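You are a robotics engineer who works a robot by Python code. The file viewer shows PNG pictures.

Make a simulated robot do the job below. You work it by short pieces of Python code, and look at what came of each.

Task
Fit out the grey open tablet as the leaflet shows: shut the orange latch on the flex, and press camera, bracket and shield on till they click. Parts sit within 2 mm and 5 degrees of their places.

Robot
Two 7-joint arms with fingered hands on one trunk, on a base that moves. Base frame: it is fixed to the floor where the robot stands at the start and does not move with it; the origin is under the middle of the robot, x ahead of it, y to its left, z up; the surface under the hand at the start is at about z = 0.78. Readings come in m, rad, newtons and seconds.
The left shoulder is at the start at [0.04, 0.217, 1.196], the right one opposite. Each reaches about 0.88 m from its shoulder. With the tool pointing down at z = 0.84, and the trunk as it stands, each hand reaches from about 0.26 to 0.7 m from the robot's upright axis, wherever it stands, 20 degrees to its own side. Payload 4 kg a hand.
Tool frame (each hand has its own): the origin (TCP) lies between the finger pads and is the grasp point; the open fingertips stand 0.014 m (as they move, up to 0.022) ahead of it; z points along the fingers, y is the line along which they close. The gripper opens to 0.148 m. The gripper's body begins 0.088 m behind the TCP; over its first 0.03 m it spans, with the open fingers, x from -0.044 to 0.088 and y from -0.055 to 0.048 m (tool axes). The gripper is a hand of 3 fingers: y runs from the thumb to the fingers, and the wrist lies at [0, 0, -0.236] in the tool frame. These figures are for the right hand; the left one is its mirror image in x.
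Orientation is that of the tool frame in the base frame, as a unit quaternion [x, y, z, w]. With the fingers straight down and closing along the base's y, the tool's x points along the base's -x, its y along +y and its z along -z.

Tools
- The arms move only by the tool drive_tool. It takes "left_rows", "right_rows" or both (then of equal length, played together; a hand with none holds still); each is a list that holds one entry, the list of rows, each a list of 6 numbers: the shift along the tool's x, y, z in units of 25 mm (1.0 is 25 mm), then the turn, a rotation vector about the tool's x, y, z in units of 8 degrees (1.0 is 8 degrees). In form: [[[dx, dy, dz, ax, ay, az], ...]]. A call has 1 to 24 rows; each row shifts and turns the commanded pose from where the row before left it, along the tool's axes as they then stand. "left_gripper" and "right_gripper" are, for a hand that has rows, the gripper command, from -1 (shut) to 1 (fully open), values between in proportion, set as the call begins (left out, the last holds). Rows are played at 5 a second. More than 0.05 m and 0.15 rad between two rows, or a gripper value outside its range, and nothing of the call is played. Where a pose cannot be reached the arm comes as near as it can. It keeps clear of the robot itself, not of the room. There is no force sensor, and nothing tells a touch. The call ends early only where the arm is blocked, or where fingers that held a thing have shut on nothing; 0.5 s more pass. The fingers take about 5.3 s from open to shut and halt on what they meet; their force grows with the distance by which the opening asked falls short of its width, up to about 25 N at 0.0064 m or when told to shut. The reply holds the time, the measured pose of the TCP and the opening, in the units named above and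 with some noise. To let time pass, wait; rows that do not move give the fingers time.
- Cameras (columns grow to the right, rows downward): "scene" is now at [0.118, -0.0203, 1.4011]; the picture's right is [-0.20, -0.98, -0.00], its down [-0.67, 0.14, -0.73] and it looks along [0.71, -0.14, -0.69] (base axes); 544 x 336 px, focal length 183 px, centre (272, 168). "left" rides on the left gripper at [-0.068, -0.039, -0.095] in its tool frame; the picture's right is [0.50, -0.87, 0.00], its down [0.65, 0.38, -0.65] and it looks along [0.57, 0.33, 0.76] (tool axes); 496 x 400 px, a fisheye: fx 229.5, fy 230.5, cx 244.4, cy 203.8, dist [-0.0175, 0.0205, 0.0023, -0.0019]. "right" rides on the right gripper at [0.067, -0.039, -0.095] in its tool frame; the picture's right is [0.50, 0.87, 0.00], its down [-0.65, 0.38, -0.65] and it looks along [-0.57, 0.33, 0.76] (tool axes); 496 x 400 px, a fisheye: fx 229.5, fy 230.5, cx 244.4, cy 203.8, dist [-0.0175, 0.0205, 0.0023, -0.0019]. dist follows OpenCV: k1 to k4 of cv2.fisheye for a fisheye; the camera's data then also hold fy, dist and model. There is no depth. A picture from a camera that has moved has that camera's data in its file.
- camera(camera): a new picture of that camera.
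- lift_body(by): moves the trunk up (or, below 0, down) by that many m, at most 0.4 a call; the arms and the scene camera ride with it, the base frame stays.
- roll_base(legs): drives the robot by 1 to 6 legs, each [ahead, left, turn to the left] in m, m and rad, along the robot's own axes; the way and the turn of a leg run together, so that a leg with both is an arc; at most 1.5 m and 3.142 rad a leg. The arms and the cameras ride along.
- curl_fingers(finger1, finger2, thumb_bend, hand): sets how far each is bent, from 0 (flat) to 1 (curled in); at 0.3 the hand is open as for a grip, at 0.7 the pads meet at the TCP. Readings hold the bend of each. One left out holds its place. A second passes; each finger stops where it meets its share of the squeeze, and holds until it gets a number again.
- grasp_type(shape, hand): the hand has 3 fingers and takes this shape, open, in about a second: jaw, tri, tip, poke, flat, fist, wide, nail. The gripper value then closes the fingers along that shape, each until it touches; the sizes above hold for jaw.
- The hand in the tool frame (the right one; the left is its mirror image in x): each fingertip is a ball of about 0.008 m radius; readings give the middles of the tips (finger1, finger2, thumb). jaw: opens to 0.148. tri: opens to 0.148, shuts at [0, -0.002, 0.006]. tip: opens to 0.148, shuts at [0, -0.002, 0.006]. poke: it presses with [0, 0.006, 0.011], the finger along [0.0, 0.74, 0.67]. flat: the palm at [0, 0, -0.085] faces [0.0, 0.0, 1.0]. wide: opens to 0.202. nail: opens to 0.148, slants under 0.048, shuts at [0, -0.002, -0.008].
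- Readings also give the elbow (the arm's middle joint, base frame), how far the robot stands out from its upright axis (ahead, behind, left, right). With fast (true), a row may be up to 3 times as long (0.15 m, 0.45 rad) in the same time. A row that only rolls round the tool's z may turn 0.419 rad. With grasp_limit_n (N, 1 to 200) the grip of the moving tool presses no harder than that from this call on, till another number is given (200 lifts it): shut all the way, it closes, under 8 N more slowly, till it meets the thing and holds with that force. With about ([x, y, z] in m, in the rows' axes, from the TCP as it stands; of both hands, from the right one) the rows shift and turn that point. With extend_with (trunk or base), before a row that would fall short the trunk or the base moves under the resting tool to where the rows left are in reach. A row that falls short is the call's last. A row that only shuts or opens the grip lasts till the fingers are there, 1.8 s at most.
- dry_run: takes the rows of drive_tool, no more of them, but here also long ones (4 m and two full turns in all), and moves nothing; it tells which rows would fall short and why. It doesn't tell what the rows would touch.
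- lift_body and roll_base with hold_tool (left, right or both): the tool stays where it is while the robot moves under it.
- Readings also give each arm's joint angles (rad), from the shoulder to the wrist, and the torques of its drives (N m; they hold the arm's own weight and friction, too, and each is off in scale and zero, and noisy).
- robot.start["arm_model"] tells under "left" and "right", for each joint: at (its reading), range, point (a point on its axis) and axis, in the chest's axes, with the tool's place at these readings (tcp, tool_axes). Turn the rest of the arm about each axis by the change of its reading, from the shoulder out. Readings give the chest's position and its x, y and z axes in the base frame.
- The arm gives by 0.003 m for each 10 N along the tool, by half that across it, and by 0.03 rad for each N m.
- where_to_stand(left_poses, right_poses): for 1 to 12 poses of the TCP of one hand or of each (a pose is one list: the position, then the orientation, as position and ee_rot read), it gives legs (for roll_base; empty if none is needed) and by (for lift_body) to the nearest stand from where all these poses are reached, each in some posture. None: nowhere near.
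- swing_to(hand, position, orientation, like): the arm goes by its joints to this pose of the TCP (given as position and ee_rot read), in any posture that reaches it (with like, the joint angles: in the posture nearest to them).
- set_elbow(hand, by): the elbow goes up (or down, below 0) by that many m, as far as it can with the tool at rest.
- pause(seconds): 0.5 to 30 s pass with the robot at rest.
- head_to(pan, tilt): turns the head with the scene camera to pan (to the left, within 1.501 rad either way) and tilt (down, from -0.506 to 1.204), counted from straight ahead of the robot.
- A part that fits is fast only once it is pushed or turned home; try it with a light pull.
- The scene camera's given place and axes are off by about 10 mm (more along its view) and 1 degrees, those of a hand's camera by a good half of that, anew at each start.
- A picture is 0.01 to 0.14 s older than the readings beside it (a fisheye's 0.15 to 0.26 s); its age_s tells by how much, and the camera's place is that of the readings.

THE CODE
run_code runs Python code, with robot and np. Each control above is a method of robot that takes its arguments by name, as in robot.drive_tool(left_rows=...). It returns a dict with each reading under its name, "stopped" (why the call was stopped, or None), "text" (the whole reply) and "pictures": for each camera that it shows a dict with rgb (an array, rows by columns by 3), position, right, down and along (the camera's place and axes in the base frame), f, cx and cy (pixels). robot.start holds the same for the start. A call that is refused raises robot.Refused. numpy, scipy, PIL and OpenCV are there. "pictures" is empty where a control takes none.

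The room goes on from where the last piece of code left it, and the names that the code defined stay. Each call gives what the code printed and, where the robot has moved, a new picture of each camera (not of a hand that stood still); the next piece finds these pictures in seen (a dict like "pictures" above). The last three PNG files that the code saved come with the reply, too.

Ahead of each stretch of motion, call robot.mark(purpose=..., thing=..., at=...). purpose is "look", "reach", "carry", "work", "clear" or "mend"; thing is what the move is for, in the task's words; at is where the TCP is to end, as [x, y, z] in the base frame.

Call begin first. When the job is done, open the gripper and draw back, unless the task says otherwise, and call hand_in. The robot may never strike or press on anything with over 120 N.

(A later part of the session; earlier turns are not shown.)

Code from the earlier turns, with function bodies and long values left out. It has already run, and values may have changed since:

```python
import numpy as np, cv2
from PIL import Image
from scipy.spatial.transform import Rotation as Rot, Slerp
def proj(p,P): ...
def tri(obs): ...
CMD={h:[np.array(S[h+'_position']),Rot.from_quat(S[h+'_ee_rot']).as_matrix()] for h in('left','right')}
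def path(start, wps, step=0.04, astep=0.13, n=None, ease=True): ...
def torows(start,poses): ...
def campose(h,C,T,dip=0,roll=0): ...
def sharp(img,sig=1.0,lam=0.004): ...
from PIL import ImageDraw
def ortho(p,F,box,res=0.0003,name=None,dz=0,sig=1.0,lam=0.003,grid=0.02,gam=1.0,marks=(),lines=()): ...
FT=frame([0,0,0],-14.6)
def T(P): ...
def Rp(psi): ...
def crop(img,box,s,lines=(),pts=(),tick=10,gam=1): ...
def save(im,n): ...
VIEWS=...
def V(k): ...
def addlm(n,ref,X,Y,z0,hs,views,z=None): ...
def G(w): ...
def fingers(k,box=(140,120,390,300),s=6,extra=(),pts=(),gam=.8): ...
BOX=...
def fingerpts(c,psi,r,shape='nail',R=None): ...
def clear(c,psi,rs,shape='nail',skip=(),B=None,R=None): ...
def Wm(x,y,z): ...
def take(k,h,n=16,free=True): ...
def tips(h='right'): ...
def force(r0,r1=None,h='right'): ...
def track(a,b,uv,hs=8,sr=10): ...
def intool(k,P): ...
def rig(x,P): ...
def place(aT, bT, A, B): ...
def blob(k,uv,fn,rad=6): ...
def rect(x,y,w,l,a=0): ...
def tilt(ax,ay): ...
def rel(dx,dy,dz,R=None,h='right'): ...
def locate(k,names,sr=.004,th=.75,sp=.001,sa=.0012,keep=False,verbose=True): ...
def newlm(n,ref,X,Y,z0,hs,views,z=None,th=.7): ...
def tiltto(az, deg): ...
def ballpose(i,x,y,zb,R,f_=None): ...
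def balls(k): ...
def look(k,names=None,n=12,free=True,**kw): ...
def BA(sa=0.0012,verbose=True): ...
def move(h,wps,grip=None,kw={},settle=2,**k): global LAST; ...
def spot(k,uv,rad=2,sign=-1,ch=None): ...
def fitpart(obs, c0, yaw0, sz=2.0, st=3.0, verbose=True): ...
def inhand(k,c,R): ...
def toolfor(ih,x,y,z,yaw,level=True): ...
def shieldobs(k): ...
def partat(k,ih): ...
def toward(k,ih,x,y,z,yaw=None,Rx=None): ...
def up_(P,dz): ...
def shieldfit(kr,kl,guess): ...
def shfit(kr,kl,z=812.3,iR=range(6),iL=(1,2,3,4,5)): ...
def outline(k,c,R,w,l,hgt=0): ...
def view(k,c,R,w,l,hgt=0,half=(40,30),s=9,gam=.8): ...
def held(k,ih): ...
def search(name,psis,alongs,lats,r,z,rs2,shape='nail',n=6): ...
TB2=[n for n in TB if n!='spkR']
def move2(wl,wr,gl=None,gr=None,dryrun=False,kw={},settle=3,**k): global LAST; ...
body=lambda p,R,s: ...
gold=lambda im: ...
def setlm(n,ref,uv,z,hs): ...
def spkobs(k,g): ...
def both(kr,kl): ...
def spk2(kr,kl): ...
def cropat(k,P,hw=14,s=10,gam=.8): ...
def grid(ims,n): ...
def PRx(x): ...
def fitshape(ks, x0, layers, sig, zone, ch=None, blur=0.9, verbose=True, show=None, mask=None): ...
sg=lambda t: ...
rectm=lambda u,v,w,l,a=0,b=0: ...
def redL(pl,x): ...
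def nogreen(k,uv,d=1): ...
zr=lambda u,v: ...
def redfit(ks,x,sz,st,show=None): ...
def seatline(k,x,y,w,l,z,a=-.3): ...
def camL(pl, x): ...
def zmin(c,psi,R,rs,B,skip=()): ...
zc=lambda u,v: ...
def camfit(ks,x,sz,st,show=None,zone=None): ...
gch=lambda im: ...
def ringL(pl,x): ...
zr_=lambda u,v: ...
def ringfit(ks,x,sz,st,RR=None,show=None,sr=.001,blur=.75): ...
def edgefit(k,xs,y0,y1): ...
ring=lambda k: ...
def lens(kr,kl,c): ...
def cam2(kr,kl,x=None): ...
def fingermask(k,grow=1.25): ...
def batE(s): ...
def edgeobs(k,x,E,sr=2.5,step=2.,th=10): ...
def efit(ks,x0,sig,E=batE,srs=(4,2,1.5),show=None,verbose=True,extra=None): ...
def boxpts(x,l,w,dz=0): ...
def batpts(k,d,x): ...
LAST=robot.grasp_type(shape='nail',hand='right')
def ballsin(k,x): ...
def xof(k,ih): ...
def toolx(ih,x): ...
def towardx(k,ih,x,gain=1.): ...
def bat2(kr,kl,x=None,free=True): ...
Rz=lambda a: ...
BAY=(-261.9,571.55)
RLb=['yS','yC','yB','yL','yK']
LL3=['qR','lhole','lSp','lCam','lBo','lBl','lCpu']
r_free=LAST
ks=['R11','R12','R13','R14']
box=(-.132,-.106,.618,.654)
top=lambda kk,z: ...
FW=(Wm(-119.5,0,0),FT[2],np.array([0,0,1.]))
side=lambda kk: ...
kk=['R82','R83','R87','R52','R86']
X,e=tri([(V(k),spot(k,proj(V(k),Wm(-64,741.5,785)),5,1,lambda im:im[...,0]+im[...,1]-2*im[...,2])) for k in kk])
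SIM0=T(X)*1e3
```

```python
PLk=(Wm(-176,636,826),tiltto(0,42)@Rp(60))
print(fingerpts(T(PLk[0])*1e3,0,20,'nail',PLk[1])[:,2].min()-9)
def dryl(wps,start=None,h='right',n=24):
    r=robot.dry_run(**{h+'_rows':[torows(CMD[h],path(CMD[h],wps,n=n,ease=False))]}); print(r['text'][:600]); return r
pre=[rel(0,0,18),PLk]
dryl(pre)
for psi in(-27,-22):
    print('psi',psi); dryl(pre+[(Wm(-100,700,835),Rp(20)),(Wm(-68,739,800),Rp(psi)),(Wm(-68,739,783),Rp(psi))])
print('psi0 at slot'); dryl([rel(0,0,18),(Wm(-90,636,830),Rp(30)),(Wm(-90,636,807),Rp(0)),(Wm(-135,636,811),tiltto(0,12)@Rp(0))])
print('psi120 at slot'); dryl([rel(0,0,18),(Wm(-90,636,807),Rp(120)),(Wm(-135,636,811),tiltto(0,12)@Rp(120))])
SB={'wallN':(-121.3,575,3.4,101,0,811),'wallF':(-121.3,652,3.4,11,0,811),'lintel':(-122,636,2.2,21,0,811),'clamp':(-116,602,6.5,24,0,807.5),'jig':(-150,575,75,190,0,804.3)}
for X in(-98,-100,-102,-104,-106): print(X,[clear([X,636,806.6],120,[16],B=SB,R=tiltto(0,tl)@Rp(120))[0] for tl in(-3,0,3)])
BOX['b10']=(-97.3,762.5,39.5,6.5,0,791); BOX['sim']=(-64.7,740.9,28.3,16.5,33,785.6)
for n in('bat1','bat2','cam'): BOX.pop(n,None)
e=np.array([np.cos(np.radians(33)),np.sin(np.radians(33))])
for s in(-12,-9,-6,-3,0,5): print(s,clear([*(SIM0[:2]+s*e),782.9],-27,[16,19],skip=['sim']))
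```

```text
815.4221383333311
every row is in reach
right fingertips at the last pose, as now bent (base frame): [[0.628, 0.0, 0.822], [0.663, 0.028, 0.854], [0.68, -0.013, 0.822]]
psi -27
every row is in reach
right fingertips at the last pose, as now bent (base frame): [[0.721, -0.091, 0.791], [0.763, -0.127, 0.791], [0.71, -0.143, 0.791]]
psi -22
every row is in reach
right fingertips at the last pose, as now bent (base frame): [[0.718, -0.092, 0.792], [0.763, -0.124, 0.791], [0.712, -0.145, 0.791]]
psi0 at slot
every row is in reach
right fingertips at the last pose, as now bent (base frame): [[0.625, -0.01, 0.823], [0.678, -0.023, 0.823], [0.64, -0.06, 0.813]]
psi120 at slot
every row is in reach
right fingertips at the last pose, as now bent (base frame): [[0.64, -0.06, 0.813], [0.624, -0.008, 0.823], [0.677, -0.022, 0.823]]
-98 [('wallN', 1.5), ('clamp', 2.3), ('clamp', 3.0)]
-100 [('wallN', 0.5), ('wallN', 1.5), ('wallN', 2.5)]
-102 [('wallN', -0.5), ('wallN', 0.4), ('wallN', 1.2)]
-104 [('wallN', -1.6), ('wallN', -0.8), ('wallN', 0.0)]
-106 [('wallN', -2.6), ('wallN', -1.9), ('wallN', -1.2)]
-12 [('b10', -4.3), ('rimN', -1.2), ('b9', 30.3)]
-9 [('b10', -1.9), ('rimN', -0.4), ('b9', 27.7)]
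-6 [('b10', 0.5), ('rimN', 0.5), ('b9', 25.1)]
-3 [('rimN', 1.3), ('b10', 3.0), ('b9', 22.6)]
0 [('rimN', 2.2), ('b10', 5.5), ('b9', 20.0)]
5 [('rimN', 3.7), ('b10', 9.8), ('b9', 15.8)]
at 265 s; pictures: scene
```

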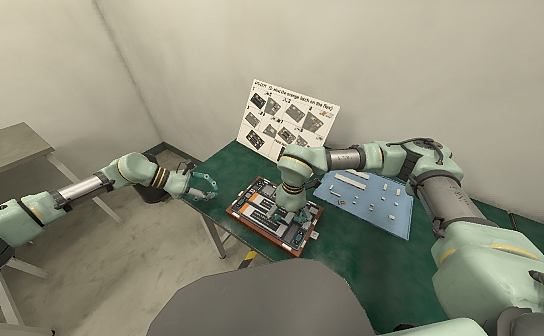

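```python
move('right',[rel(0,1,14)],n=2,settle=0)
robot.mark(purpose='look',thing='SIM tray slot',at=[float(x) for x in PLk[0]])
move('right',[(Wm(-192,595,835),tiltto(0,14)@Rp(100)),PLk],grip=G(0.022),n=12,settle=4); tips()
look('R110',TB2+RLb,sp=.002,sa=.003,n=24); take('L55','left'); locate('L55',LL3,sp=.002,sa=.002)
print(T(V('R110')['position'])*1e3)
save(crop(sharp(VIEWS['R110'][1]['avg']),(0,0,496,400),3),'a.png')
```

```text
t 265.3 stopped None
right [0.6056 0.0488 0.8232] err mm [-0.9  1.  -0.1] rot err deg [ 0.32 -0.04  0.09] open 0.0483 q [1.408, 0.627, -1.553, 2.107, -2.36, 1.88, 1.115] tq [17.28, 2.38, 6.24, 0.99, -0.02, 0.09, -0.22]
t 268.8 stopped None
right [0.6579 0.0095 0.8266] err mm [-1.9 -0.5  0.6] rot err deg [0.08 0.02 0.11] open 0.0214 q [0.721, 1.107, -0.969, 2.311, -2.473, 1.122, 2.112] tq [10.63, 9.09, 5.58, 1.95, -0.18, -0.5, -0.21]
tips r [17.8 18.5 18.7] z [-8.  -7.8 -7.5] bend [0.7, 0.7, 0.57] open 0.0214
R110 cam [-176.3  635.2  825.6] read [-175.   635.5  826.3] cmd [-176.  636.  826.] rot [-0.07  0.02  0.3 ]
R110 tool [-176.21  635.04  825.67] vc [-0.3 -0.7 -0.4] [ 0.8 -2.4 -0.8] ['chipS', 'simtxt', 'simc', 'ant2', 'slots', 'simc2', 'brk1', 'yC', 'yK'] rms 0.15
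L55 cam [-450.   494.9  833.2] read [-451.6  495.5  833.1] cmd [-448.3  493.3  834.8] rot [-0.19 -0.   -0.27]
L55 tool [-450.39  496.23  833.15] vc [0.3 1.1 0. ] [0.2 0.1 0.4] ['qR', 'lhole', 'lSp', 'lCam', 'lBo', 'lBl', 'lCpu'] rms 0.05
[-64.7487 643.3941 845.3052]
at 269 s; pictures: scene, right, a.png
```

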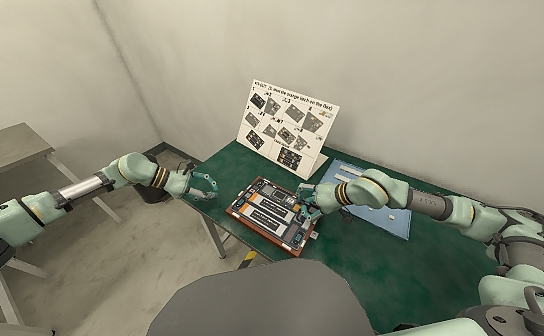

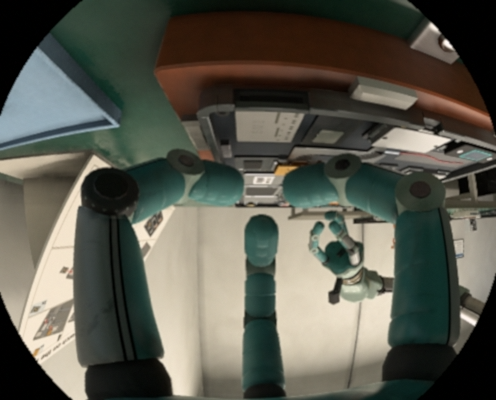

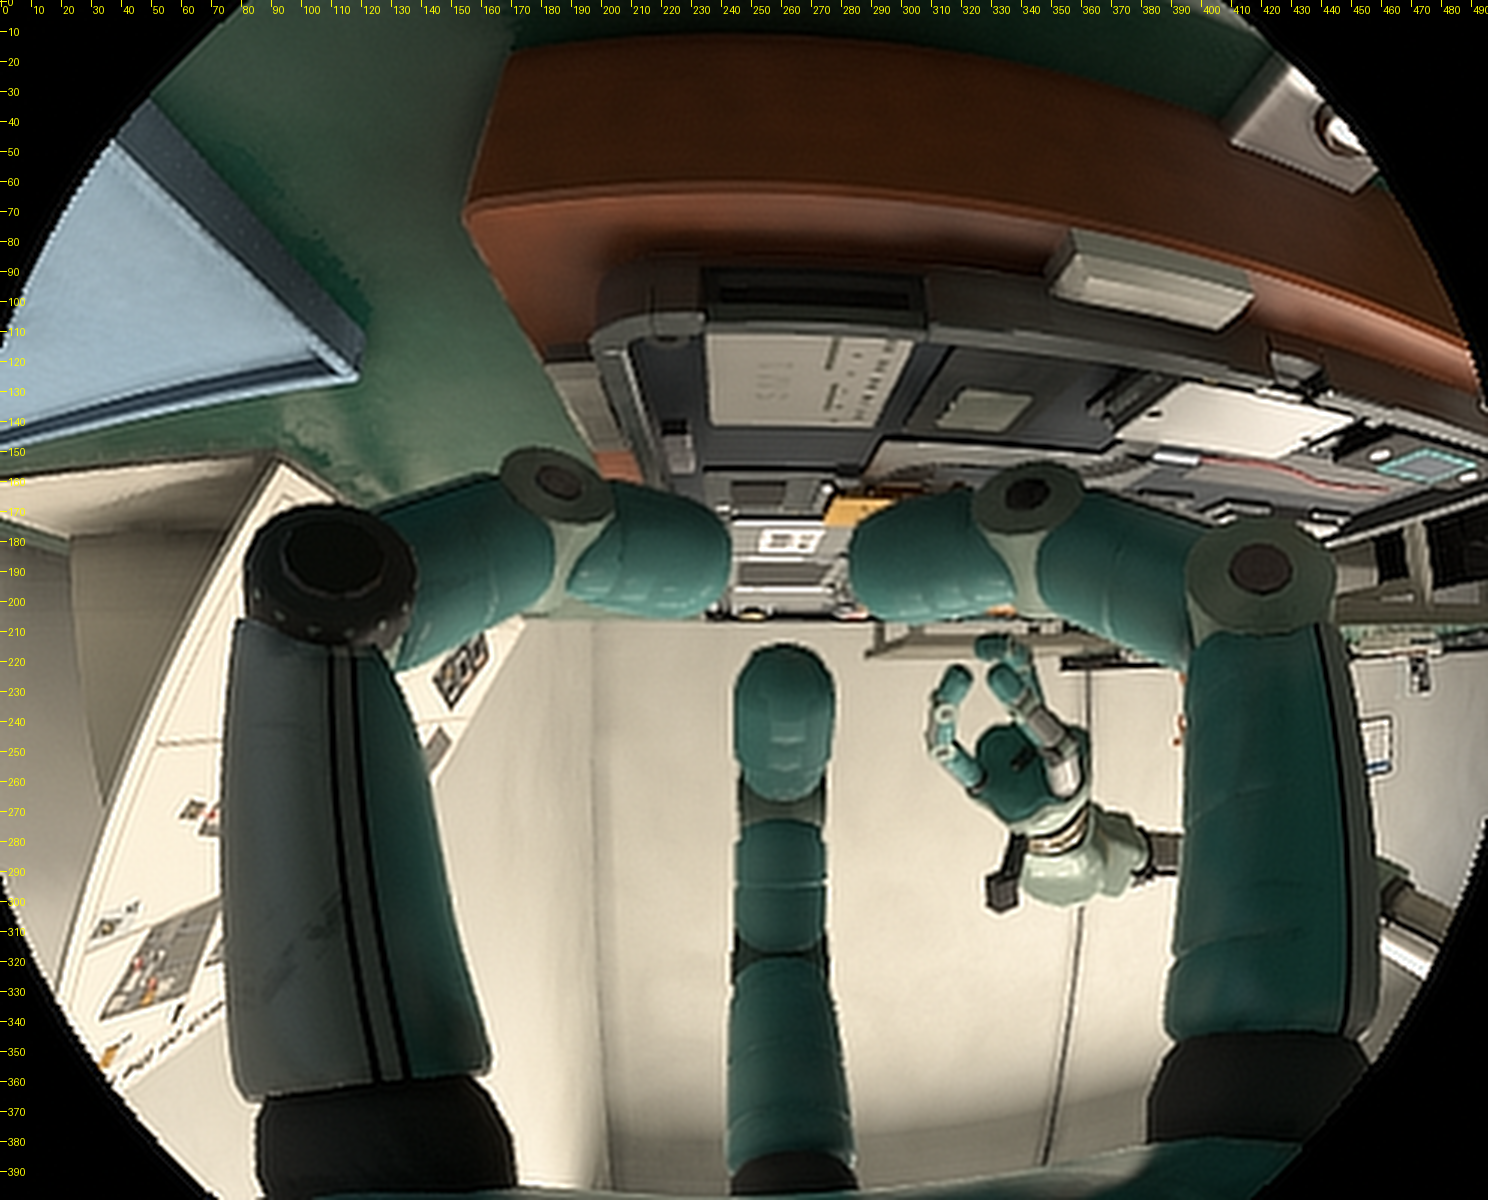

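```python
print(VIEWS['R110'][1]['avg'].dtype)
A=np.mean([robot.camera(camera='right')['pictures']['right']['rgb'].astype(float) for i in range(80)],0); A110=A
def rectify(k,img,F,box,res,lo,hi,s=.8,lam=.02):
    o,X,Y=F; xs=np.arange(box[0],box[1],res); ys=np.arange(box[3],box[2],-res)
    uv=proj(V(k),o+xs[None,:,None]*X/1e3+ys[:,None,None]*Y/1e3).astype(np.float32)
    img=img+1.2*(img-cv2.GaussianBlur(img,(0,0),1.2))
    im=cv2.remap(img.astype(np.float32),uv[...,0],uv[...,1],cv2.INTER_CUBIC); raw=im
    I=Image.fromarray(np.clip((im-lo)/(hi-lo)*255,0,255).astype(np.uint8)); D=ImageDraw.Draw(I)
    for x in range(int(box[0])+1,int(box[1]),1):
        D.line([(x-box[0])/res,0,(x-box[0])/res,6],fill=(255,255,0))
        if x%2==0: D.text(((x-box[0])/res-8,8),str(x),fill=(255,255,0))
    for y in range(int(box[2])+1,int(box[3])):
        D.text((0,(box[3]-y)/res-5),str(y),fill=(255,255,0))
        for x in range(int(box[0])+2,int(box[1]),4): D.line([(x-box[0])/res-2,(box[3]-y)/res,(x-box[0])/res+2,(box[3]-y)/res],fill=(255,0,255))
    return np.array(I),raw,xs,ys
FW=(Wm(-120.8,0,0),FT[2],np.array([0,0,1.]))
im,raw,xs,ys=rectify('R110',A,FW,(618,654,800,816),.025,0,70); save(im,'a.png')
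pr=raw[:,(xs>630)&(xs<642)].mean((1,2)); pw=raw[:,(xs>619)&(xs<623)].mean((1,2))
for i in range(120,600,8): print(round(ys[i],1),round(pr[i],1),round(pw[i],1))
```

```text
float32
813.0 157.1 44.5
812.8 147.5 48.7
812.6 119.6 63.7
812.4 87.3 81.9
812.2 70.5 91.8
812.0 72.0 94.9
811.8 83.7 94.2
811.6 92.9 94.5
811.4 88.9 95.9
811.2 69.4 96.4
811.0 43.0 90.7
810.8 23.8 76.6
810.6 18.9 57.2
810.4 23.0 41.4
810.2 28.8 32.4
810.0 32.2 29.9
809.8 33.8 30.3
809.6 32.9 31.6
809.4 27.4 32.6
809.2 19.0 33.2
809.0 10.5 33.2
808.8 5.6 32.8
808.6 5.0 32.4
808.4 6.5 31.9
808.2 7.6 31.5
808.0 8.0 31.2
807.8 7.8 30.9
807.6 7.6 30.8
807.4 8.4 30.9
807.2 10.9 31.0
807.0 14.7 31.1
806.8 18.0 31.3
806.6 20.2 31.5
806.4 21.1 31.6
806.2 21.2 31.7
806.0 20.8 31.4
805.8 18.7 30.9
805.6 15.6 30.2
805.4 12.4 29.4
805.2 10.6 28.6
805.0 10.5 27.7
804.8 12.1 26.7
804.6 14.6 25.6
804.4 16.7 24.5
804.2 17.3 23.5
804.0 17.3 22.9
803.8 17.2 23.4
803.6 17.2 25.1
803.4 16.9 26.4
803.2 15.4 24.8
803.0 13.8 19.3
802.8 14.2 13.2
802.6 16.3 10.0
802.4 17.9 10.2
802.2 18.7 11.9
802.0 19.2 13.6
801.8 19.6 14.5
801.6 20.4 14.9
801.4 21.7 15.4
801.2 23.6 16.0
at 269 s; pictures: a.png
```

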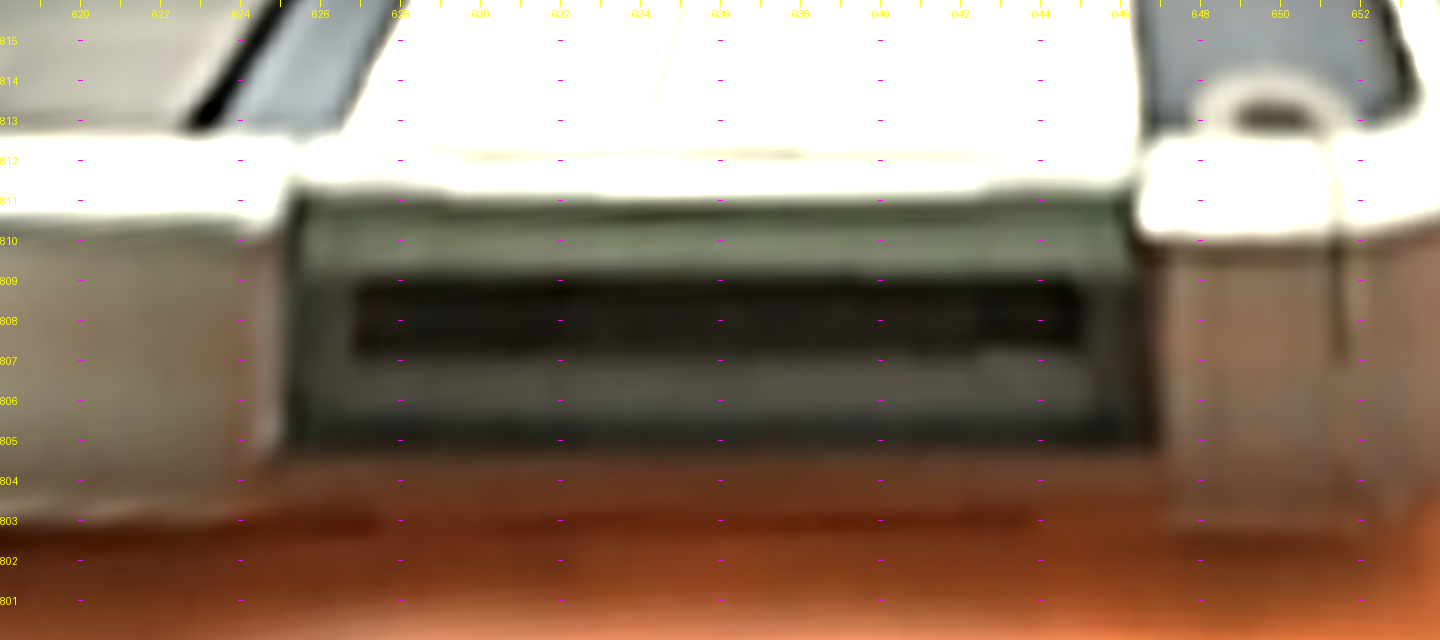

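```python
PO2=campose('left',Wm(-243,606,952),Wm(-115,636,808),dip=37); print(T(PO2[0])*1e3,[np.round(T(PO2[1][:,i]),2) for i in range(3)])
Lp=fingerpts(T(PO2[0])*1e3,0,14,'jaw',PO2[1]); print('left fingers zmin',(Lp[:,2]-Lp[:,3]).min(),'xmax',(Lp[:,0]+Lp[:,3]).max(), LAST['left_opening'])
Rs=Rp(-27); cS=SIM0[:2]-5.2*e
wr=[(Wm(-120,685,842),tiltto(0,15)@Rp(22)),(Wm(*cS,815),Rs),(Wm(*cS,796),Rs)]
wl=[(Wm(-350,540,862),Slerp([0,1],Rot.from_matrix([CMD['left'][1],PO2[1]]))(.5).as_matrix()),up_(PO2,8),PO2]
move2(wl,wr,dryrun=True,n=20,settle=4);
```

```text
[-229.0155  608.8854  829.664 ] [array([-0.47, -0.62, -0.62]), array([-0.53,  0.76, -0.36]), array([ 0.7 ,  0.16, -0.69])]
left fingers zmin 807.4082657401267 xmax -209.32343169186868 0.0117
every row is in reach
left fingertips at the last pose, as now bent (base frame): [[0.661, 0.06, 0.83], [0.649, 0.075, 0.815], [0.637, 0.061, 0.83]]
right fingertips at the last pose, as now bent (base frame): [[0.725, -0.104, 0.804], [0.75, -0.124, 0.804], [0.719, -0.135, 0.804]]
at 269 s; pictures: scene
```

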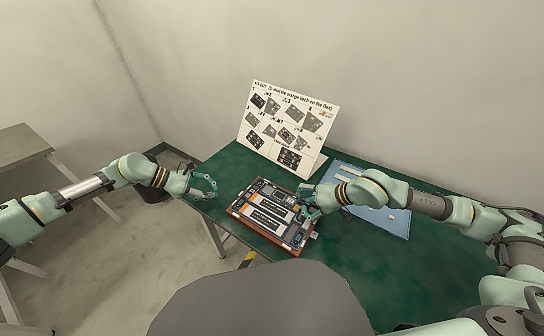

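```python
PO2=campose('left',Wm(-240,610,968),Wm(-115,636,808),dip=36)
wl=[(Wm(-360,535,868),Slerp([0,1],Rot.from_matrix([CMD['left'][1],PO2[1]]))(.45).as_matrix()),up_(PO2,8),PO2]
zs=[]
for p_,R_ in path(CMD['left'],wl,n=20):
    Lp=fingerpts(T(p_)*1e3,0,14,'jaw',R_); zs.append((round(T(p_)[0]*1e3),round((Lp[:,2]-Lp[:,3]).min())))
print(zs)
print([round((lambda L:(L[:,2]-L[:,3]).min())(fingerpts(T(p_)*1e3,0,19,'nail',R_))) for p_,R_ in path(CMD['right'],wr,n=20)])
r=move2(wl,wr,dryrun=True,n=20,settle=4)
if 'every row' in r['text'] and min(z for x,z in zs if x>-425)>820:
    robot.mark(purpose='reach',thing='SIM tray',at=[float(x) for x in Wm(*cS,784)])
    move2(wl,wr,n=20,settle=4); r_free=LAST; tips()
    look('R111',['v8','v9','vb10','t_b11','t_b10','t_blk'],sp=.002,sa=.002,n=24); take('L56','left'); locate('L56',TB2+RLb,sp=.002,sa=.002)
    save(fingers('R111',(120,100,400,300),5,gam=1),'a.png'); save(crop(sharp(VIEWS['L56'][1]['avg']),(0,0,496,400),3),'b.png')
```

```text
[(-444, 814), (-438, 816), (-432, 818), (-424, 821), (-414, 825), (-402, 830), (-387, 835), (-371, 841), (-354, 845), (-337, 843), (-319, 841), (-302, 839), (-286, 837), (-272, 836), (-259, 834), (-249, 833), (-241, 832), (-235, 831), (-232, 828), (-232, 823)]
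[817, 817, 819, 820, 822, 825, 828, 832, 835, 835, 832, 828, 825, 823, 820, 818, 817, 815, 807, 796]
every row is in reach
left fingertips at the last pose, as now bent (base frame): [[0.664, 0.062, 0.845], [0.653, 0.077, 0.83], [0.64, 0.063, 0.845]]
right fingertips at the last pose, as now bent (base frame): [[0.725, -0.104, 0.804], [0.75, -0.124, 0.804], [0.719, -0.135, 0.804]]
t 274.5 stopped None
left [0.6532 0.0718 0.8434] err mm [ 3.2  1.5 -1.7] rot err deg [-0.16  0.1   0.31] open 0.0117 q [1.408, 0.15, -1.621, 1.243, -1.353, 1.306, -2.651] tq [24.99, -1.57, 7.86, -0.2, 0.6, 0.15, -0.38]
right [ 0.7322 -0.1205  0.7971] err mm [-0.2  1.   1.1] rot err deg [0.25 0.03 0.02] open 0.0214 q [1.0, 1.021, -1.058, 1.915, -2.536, 2.059, 2.915] tq [14.38, 6.79, 5.98, 1.53, -0.09, 0.14, -0.11]
tips r [17.8 18.5 18.7] z [-8.  -7.8 -7.5] bend [0.7, 0.7, 0.57] open 0.0214
R111 cam [-68.6 739.  796.1] read [-68.  740.1 796.8] cmd [-67.1 739.4 796. ] rot [0.06 0.16 0.07]
R111 tool [-67.48 739.03 795.43] vc [ 0.4 -0.4 -0.8] [-0.   0.1  0.3] ['t_b11', 't_b10'] rms 0.09
L56 cam [-233.4  613.7  843.8] read [-234.6  614.6  842.7] cmd [-231.8  611.3  845.1] rot [-0.22 -0.14  0.24]
L56 tool [-234.04  613.85  844.25] vc [-0.1 -0.3  0.9] [ 0.5 -0.7  1. ] ['chipS', 'chipB', 'simc', 'wire', 'cpu', 'ant1', 'ant2', 'slots', 'simc2', 'shl', 'brk1', 'yS', 'yC', 'yB', 'yK'] rms 0.17
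at 274 s; pictures: scene, right, left, a.png, b.png
```

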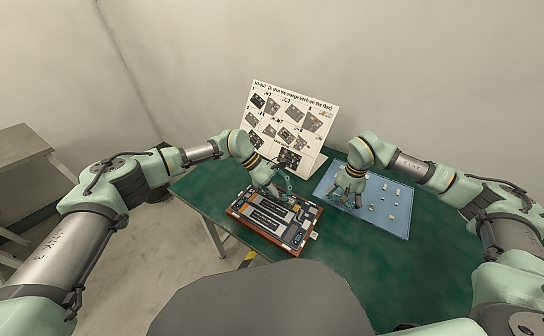

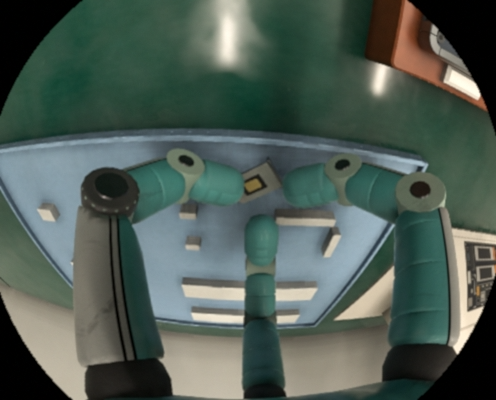

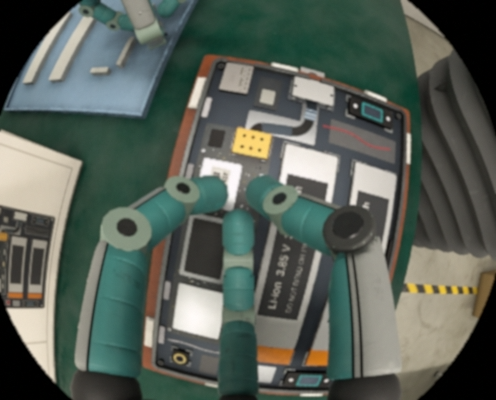

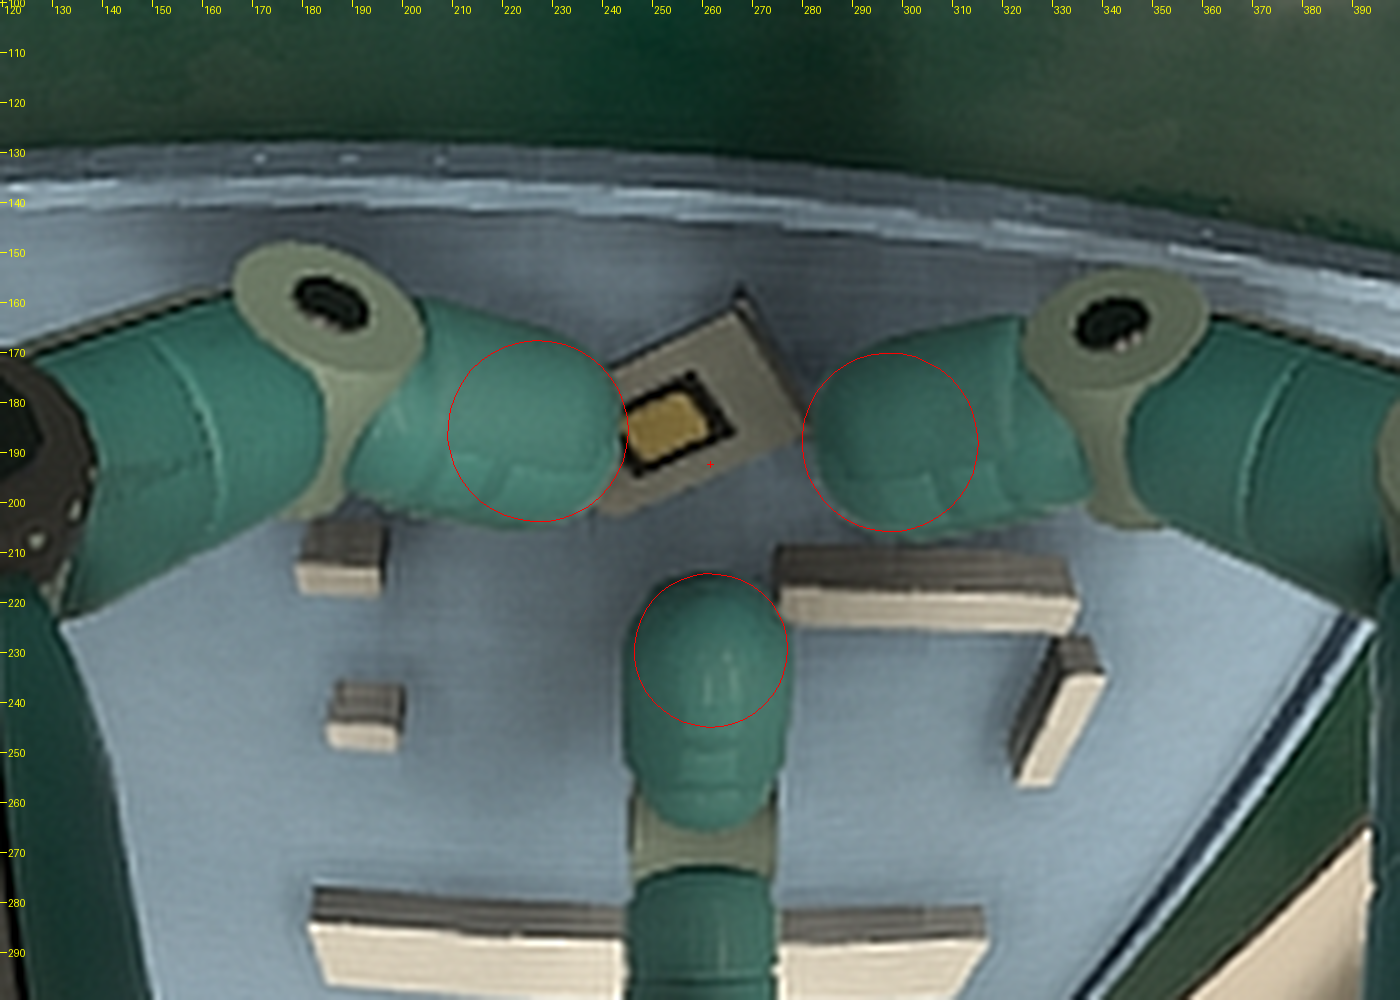

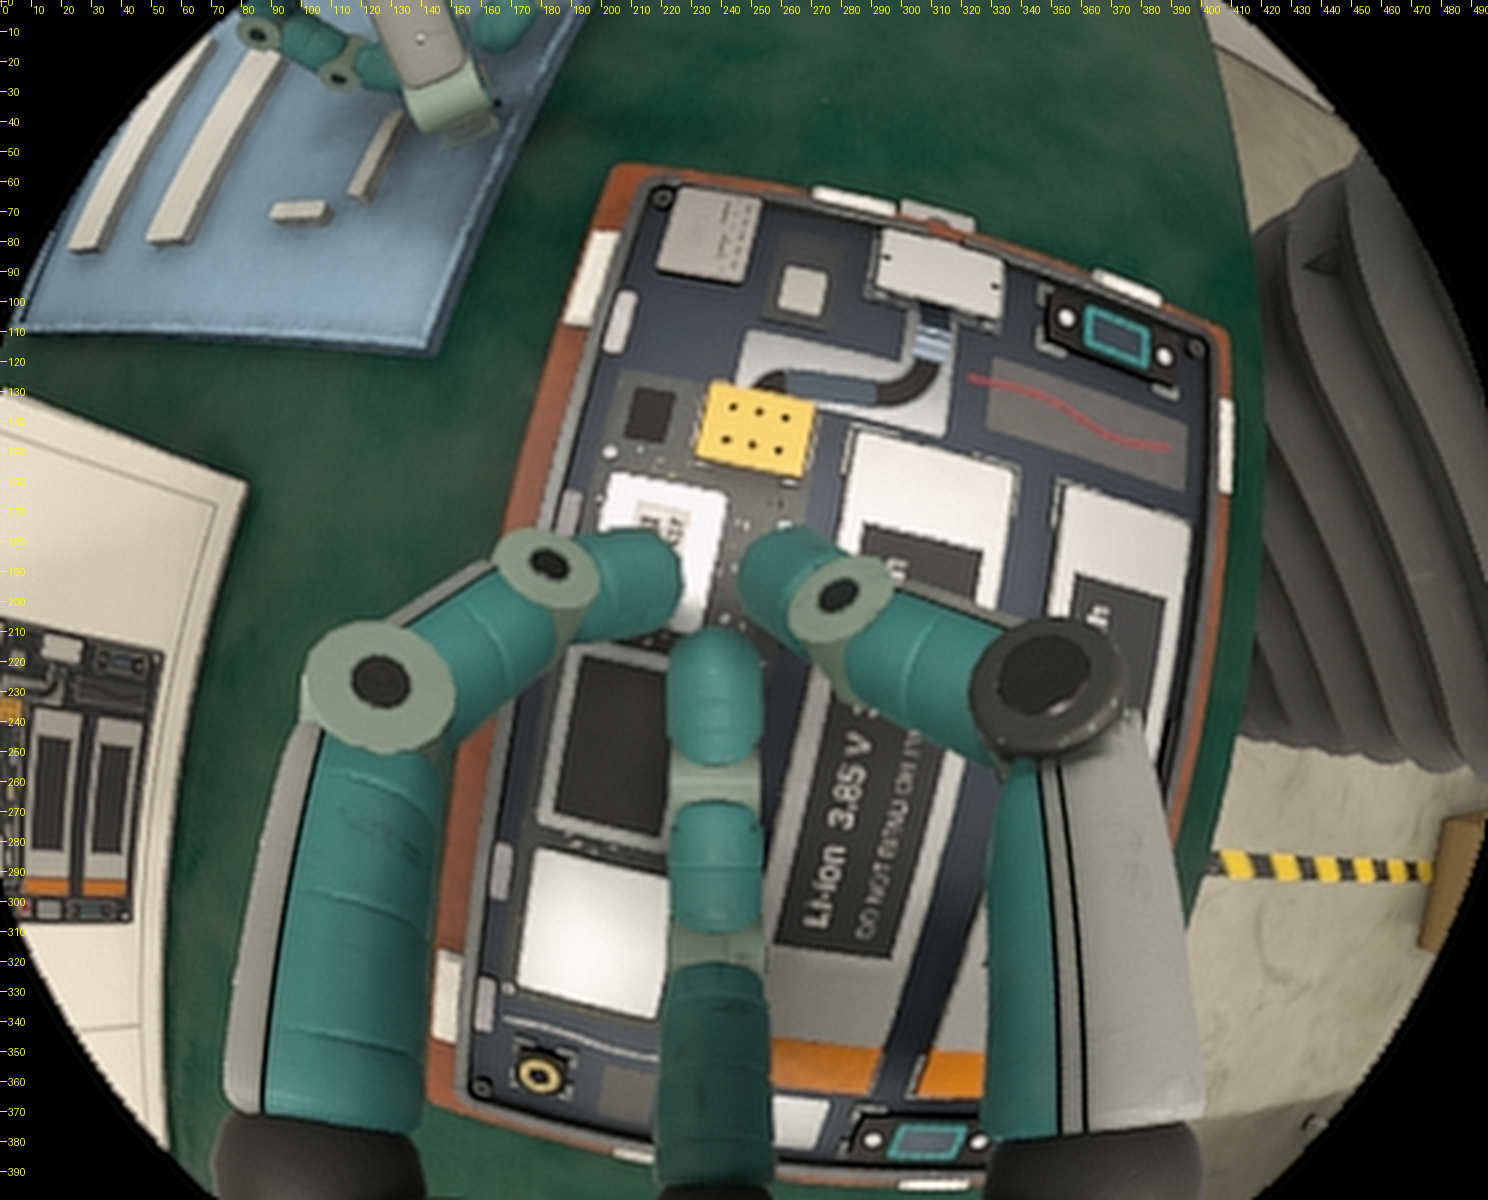

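```python
def prism(pl,x,u0,u1,w,z0,z1,n=6): return np.max([rectm(*pl(x,z),u1-u0,w,(u0+u1)/2) for z in np.linspace(z0,z1,n)],0)
def simL(pl,x):
    ga,gb,ka,kb,uf,ur,w,t,tp,wp,hu,hd=x[6:]; u,v=pl(x)
    top=prism(pl,x,ur,uf,w,0,0,1); body=prism(pl,x,ur,uf,w,-t,0,4); pu=prism(pl,x,ur-tp,ur,wp,0,hu,4); pd=prism(pl,x,ur-tp,ur,wp,-hd,0,8); pt=prism(pl,x,ur-tp,ur,wp,hu,hu,1)
    return [rectm(u,v,ga,gb),rectm(u,v,ka,kb),top*(1-pu),np.maximum(body,np.maximum(pu,pd)),pt]
xs0=[*SIM0,-1.5,2.5,34,7.7,6,12,8.8,11.7,-15,16.8,1.6,1.3,20.5,1.6,3.3]
xs=fitshape(['R111','R82','R83','R52'],xs0,simL,[2,2,1,3,3,5,1,1,1,1,2,2,1,.6,.3,1,.7,.7],lambda u,v:(u>-22)&(u<16)&(abs(v)<13.5),mask=nogreen,show='a.png',blur=.7)
SS=xs[6:]; c,R=PRx(xs)
print('front bottom',T(c+R@np.array([SS[4],0,-SS[7]])/1e3)*1e3,'plate bottom',T(c+R@np.array([SS[5],0,-SS[11]])/1e3)*1e3)
save(np.hstack([crop(sharp(VIEWS[k][1]['avg'],1,.005),b,12,gam=g) for k,b,g in(('R111',(228,150,288,210),.7),('R82',(395,50,455,110),1.4))]),'b.png')
```

```text
fit [-63.27 742.02 785.31  -1.15   2.09  34.42   8.48   6.42  12.49   9.55  12.45 -13.65  17.57   2.08   3.06  20.22   1.88   4.07] rms 9.8
front bottom [-53.0848 749.0085 782.7197] plate bottom [-74.6692 734.223  781.8111]
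at 274 s; pictures: a.png, b.png
```

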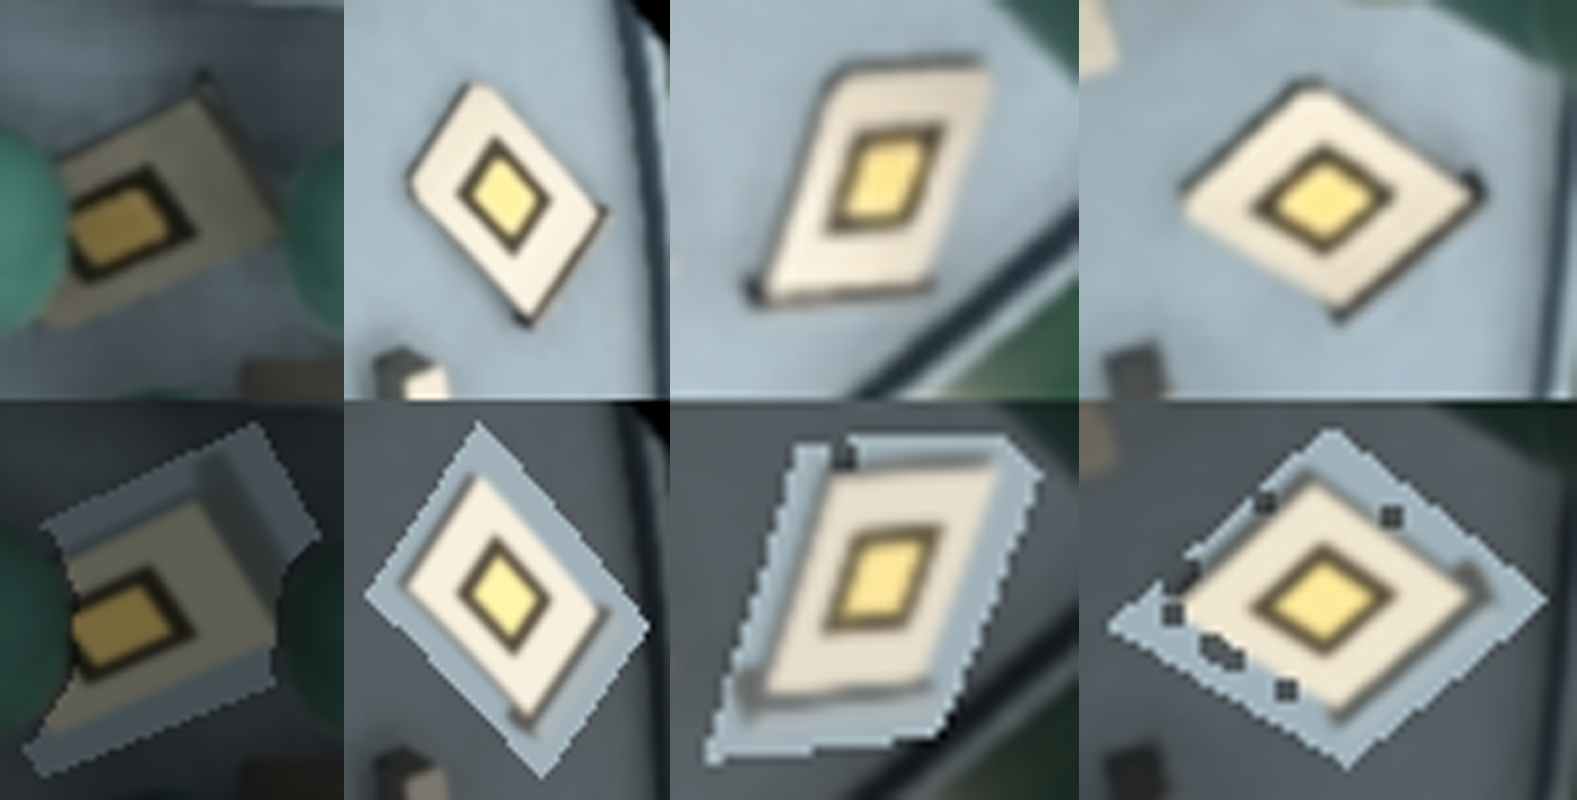

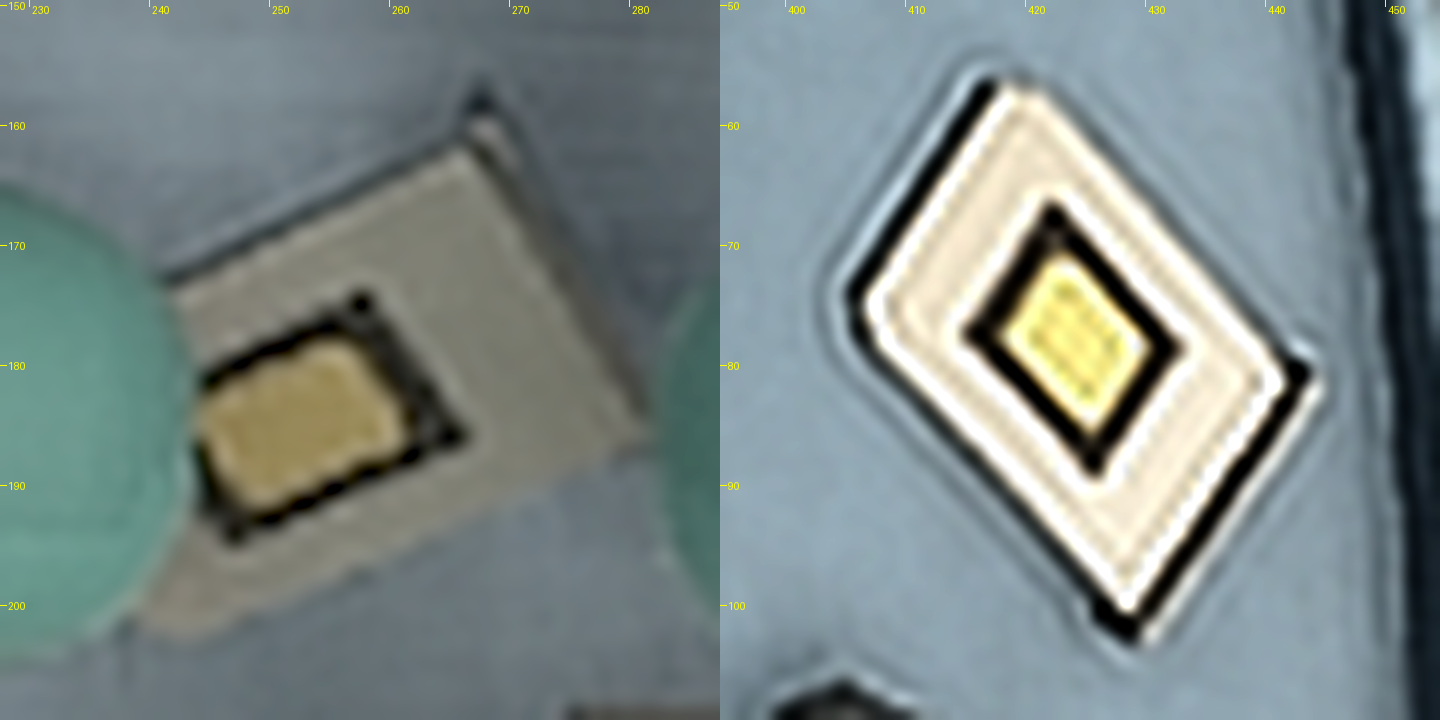

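```python
SS=np.array([8.48,6.42,12.49,9.55,12.45,-13.65,17.5,1.75,1.25,20.2,1.1,2.85])
e=np.array([np.cos(np.radians(34.4)),np.sin(np.radians(34.4))]); Rs=Rp(-25.6); S0=xs[:2]
for n,(x,y,z,hs) in {'z9':(-27.5,761.3,.791,(7,4)),'z8':(-27.5,790.3,.791,(7,4)),'z10':(-110,762.5,.791,(10,4.5)),'z11':(-122,786,.791,(5,15)),'zr':(-15,853,.791,(12,17)),'zl':(-122,853,.791,(12,17))}.items(): addlm(n,'R111',x,y,z,hs,[])
TRs=['z9','z8','z10','z11','zr','zl']
move('right',[(Wm(*(S0-3*e+[.3,.3]),790),Rs),(Wm(*(S0-3*e+[.3,.3]),784.6),Rs)],grip=G(0.026),n=4,settle=2); tips(); force(r_free)
look('R112',TRs,sp=.002,sa=.002); print(balls('R112'))
zs_=lambda u,v:(u>-12.5)&(u<11.3)&(abs(v)<7.6)
def chipL(pl,x): u,v=pl(x); return [rectm(u,v,x[6],x[7]),rectm(u,v,x[8],x[9])]
def simfit(ks,x,sz,st,show=None,full=True,n=2):
    x=np.array(x[:6],float)
    for i in range(n):
        x_=fitshape(ks,np.r_[x,SS[:4]],(lambda pl,y:simL(pl,np.r_[y,SS[4:]])) if full else chipL,[3,3,sz,st,st,5]+[.001]*4,(lambda u,v:(u>-17)&(u<15)&(abs(v)<11.5)) if full else zs_,mask=nogreen,show=show,verbose=i==n-1,blur=.7); x=np.r_[x_[:2],x[2:5],x_[5]] if sz<.1 else np.r_[x_[:3],x[3:5],x_[5]]
    return x_[:6]
x112=simfit(['R112'],xs,.01,.01); ballsin('R112',x112)
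save(fingers('R112',(180,130,350,260),7,gam=.8),'a.png')
```

```text
t 275.7 stopped None
right [ 0.7331 -0.1221  0.7858] err mm [-0.1  1.3  1.2] rot err deg [0.25 0.03 0.07] open 0.0247 q [0.977, 1.019, -1.059, 1.899, -2.532, 2.026, 2.89] tq [13.56, 6.75, 6.03, 1.27, -0.11, -0.05, -0.13]
tips r [20.9 21.1 20.6] z [-8.3 -8.1 -7.6] bend [0.68, 0.68, 0.56] open 0.0247
force on hand [ 0.7 -0.4  1.4] resid [-0.51  0.24  0.27 -0.12  0.06 -0.04 -0.02]
R112 cam [-68.7 741.  784.9] read [-66.6 741.4 785.5] cmd [-65.4 740.6 784.6] rot [-0.22  0.18  0.19]
R112 tool [-66.67 740.39 785.77] vc [ 0.1 -0.6  0.8] [-1.  -0.  -0.8] ['z9', 'z8', 'z10', 'z11', 'zr', 'zl'] rms 0.19
[[-84.2 729.1 786.1]
 [-68.9 761.4 785.8]
 [-47.9 731.9 785.4]]
fit [-63.23 742.25 785.32  -1.14   2.09  34.52   8.48   6.42  12.49   9.55] rms 8.8
TCP in part [-3.9  0.4  0.3] balls [[-25.1, 1.1, 7.8], [5.8, 19.1, 8.6], [6.5, -17.2, 8.4]]
at 276 s; pictures: scene, right, a.png
```

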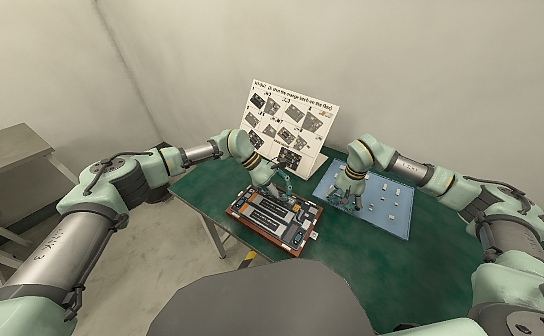

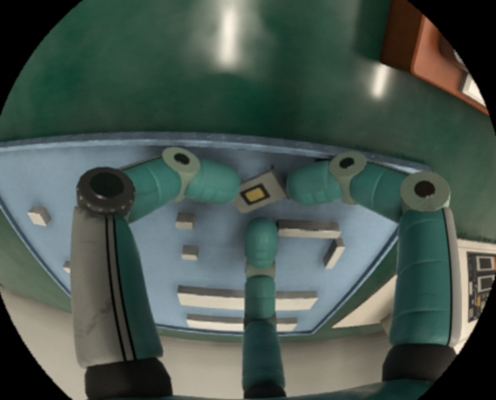

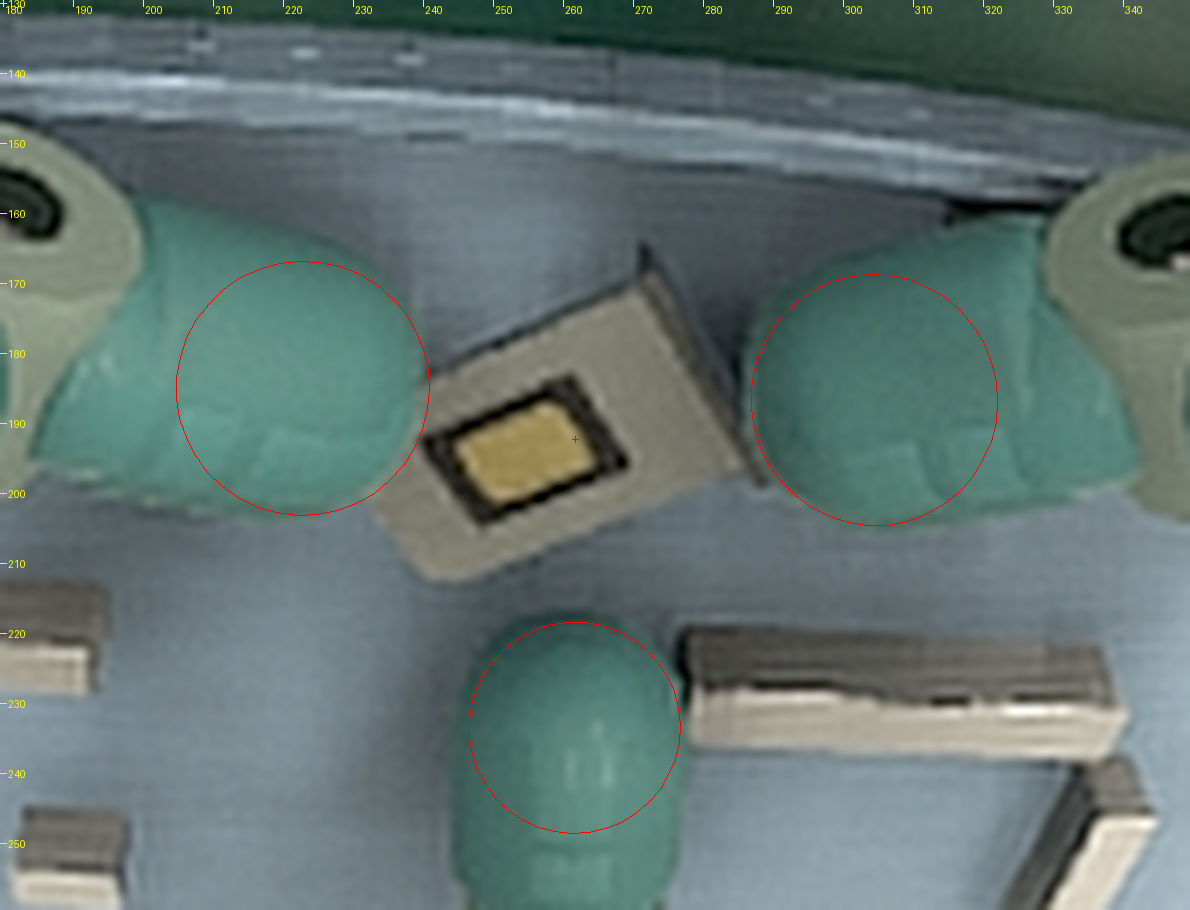

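```python
ortho(V('R112'),FT,(-.125,-.025,.70,.80),.00012,'b.png',dz=.7872-FT[0][2],grid=.005,gam=.7,lines=[rect(*BOX[n][:5]) for n in('rimN','b10','b9')]);
for s in(2,8,14): print(s,clear([*(S0+s*e),783.4],-25.6,[21],skip=['sim']))
robot.mark(purpose='work',thing='SIM tray',at=[float(x) for x in Wm(*(S0+14*e),784)])
move('right',[(Wm(*(S0+1*e+[.5,.3]),783.7),Rs),(Wm(*(S0+14*e+[.5,.3]),783.7),Rs)],n=5,settle=2); force(r_free)
look('R113',TRs,sp=.002,sa=.002); print(balls('R113'))
x113=simfit(['R113'],np.r_[S0+13*e,xs[2:6]],.01,.01,n=3); ballsin('R113',x113)
save(fingers('R113',(180,130,350,260),7,gam=.8),'a.png')
```

```text
2 [('rimN', 2.2), ('b10', 6.1), ('b9', 18.4)]
8 [('rimN', 3.9), ('b10', 11.3), ('b9', 13.7)]
14 [('rimN', 5.8), ('b9', 9.7), ('b8', 13.9)]
t 277.2 stopped None
right [ 0.7396 -0.138   0.7844] err mm [0.7 1.5 0.7] rot err deg [0.25 0.03 0.07] open 0.0247 q [0.96, 1.059, -1.044, 1.89, -2.512, 2.0, 2.861] tq [13.37, 8.05, 5.87, 1.39, -0.02, 0.07, -0.18]
force on hand [-0.7 -0.2  0.7] resid [-0.61  0.93  0.2   0.04  0.13 -0.15 -0.07]
R113 cam [-52.1 749.5 785.1] read [-52.9 751.7 784.1] cmd [-51.2 750.2 783.7] rot [-0.22  0.26  0.15]
R113 tool [-51.7  749.16 784.47] vc [ 0.3 -1.1  0.2] [-0.6  1.   1.8] ['z9', 'z8', 'z10', 'z11', 'zr', 'zl'] rms 0.1
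[[-69.2 737.8 784.9]
 [-54.  770.2 784.5]
 [-32.9 740.7 784. ]]
fit [-51.47 750.48 785.32  -1.14   2.09  36.52   8.48   6.42  12.49   9.55] rms 8.6
TCP in part [-0.9 -0.9 -0.9] balls [[-22.1, 0.4, 6.7], [9.4, 17.4, 7.5], [8.9, -18.8, 7.2]]
at 277 s; pictures: scene, right, b.png, a.png
```

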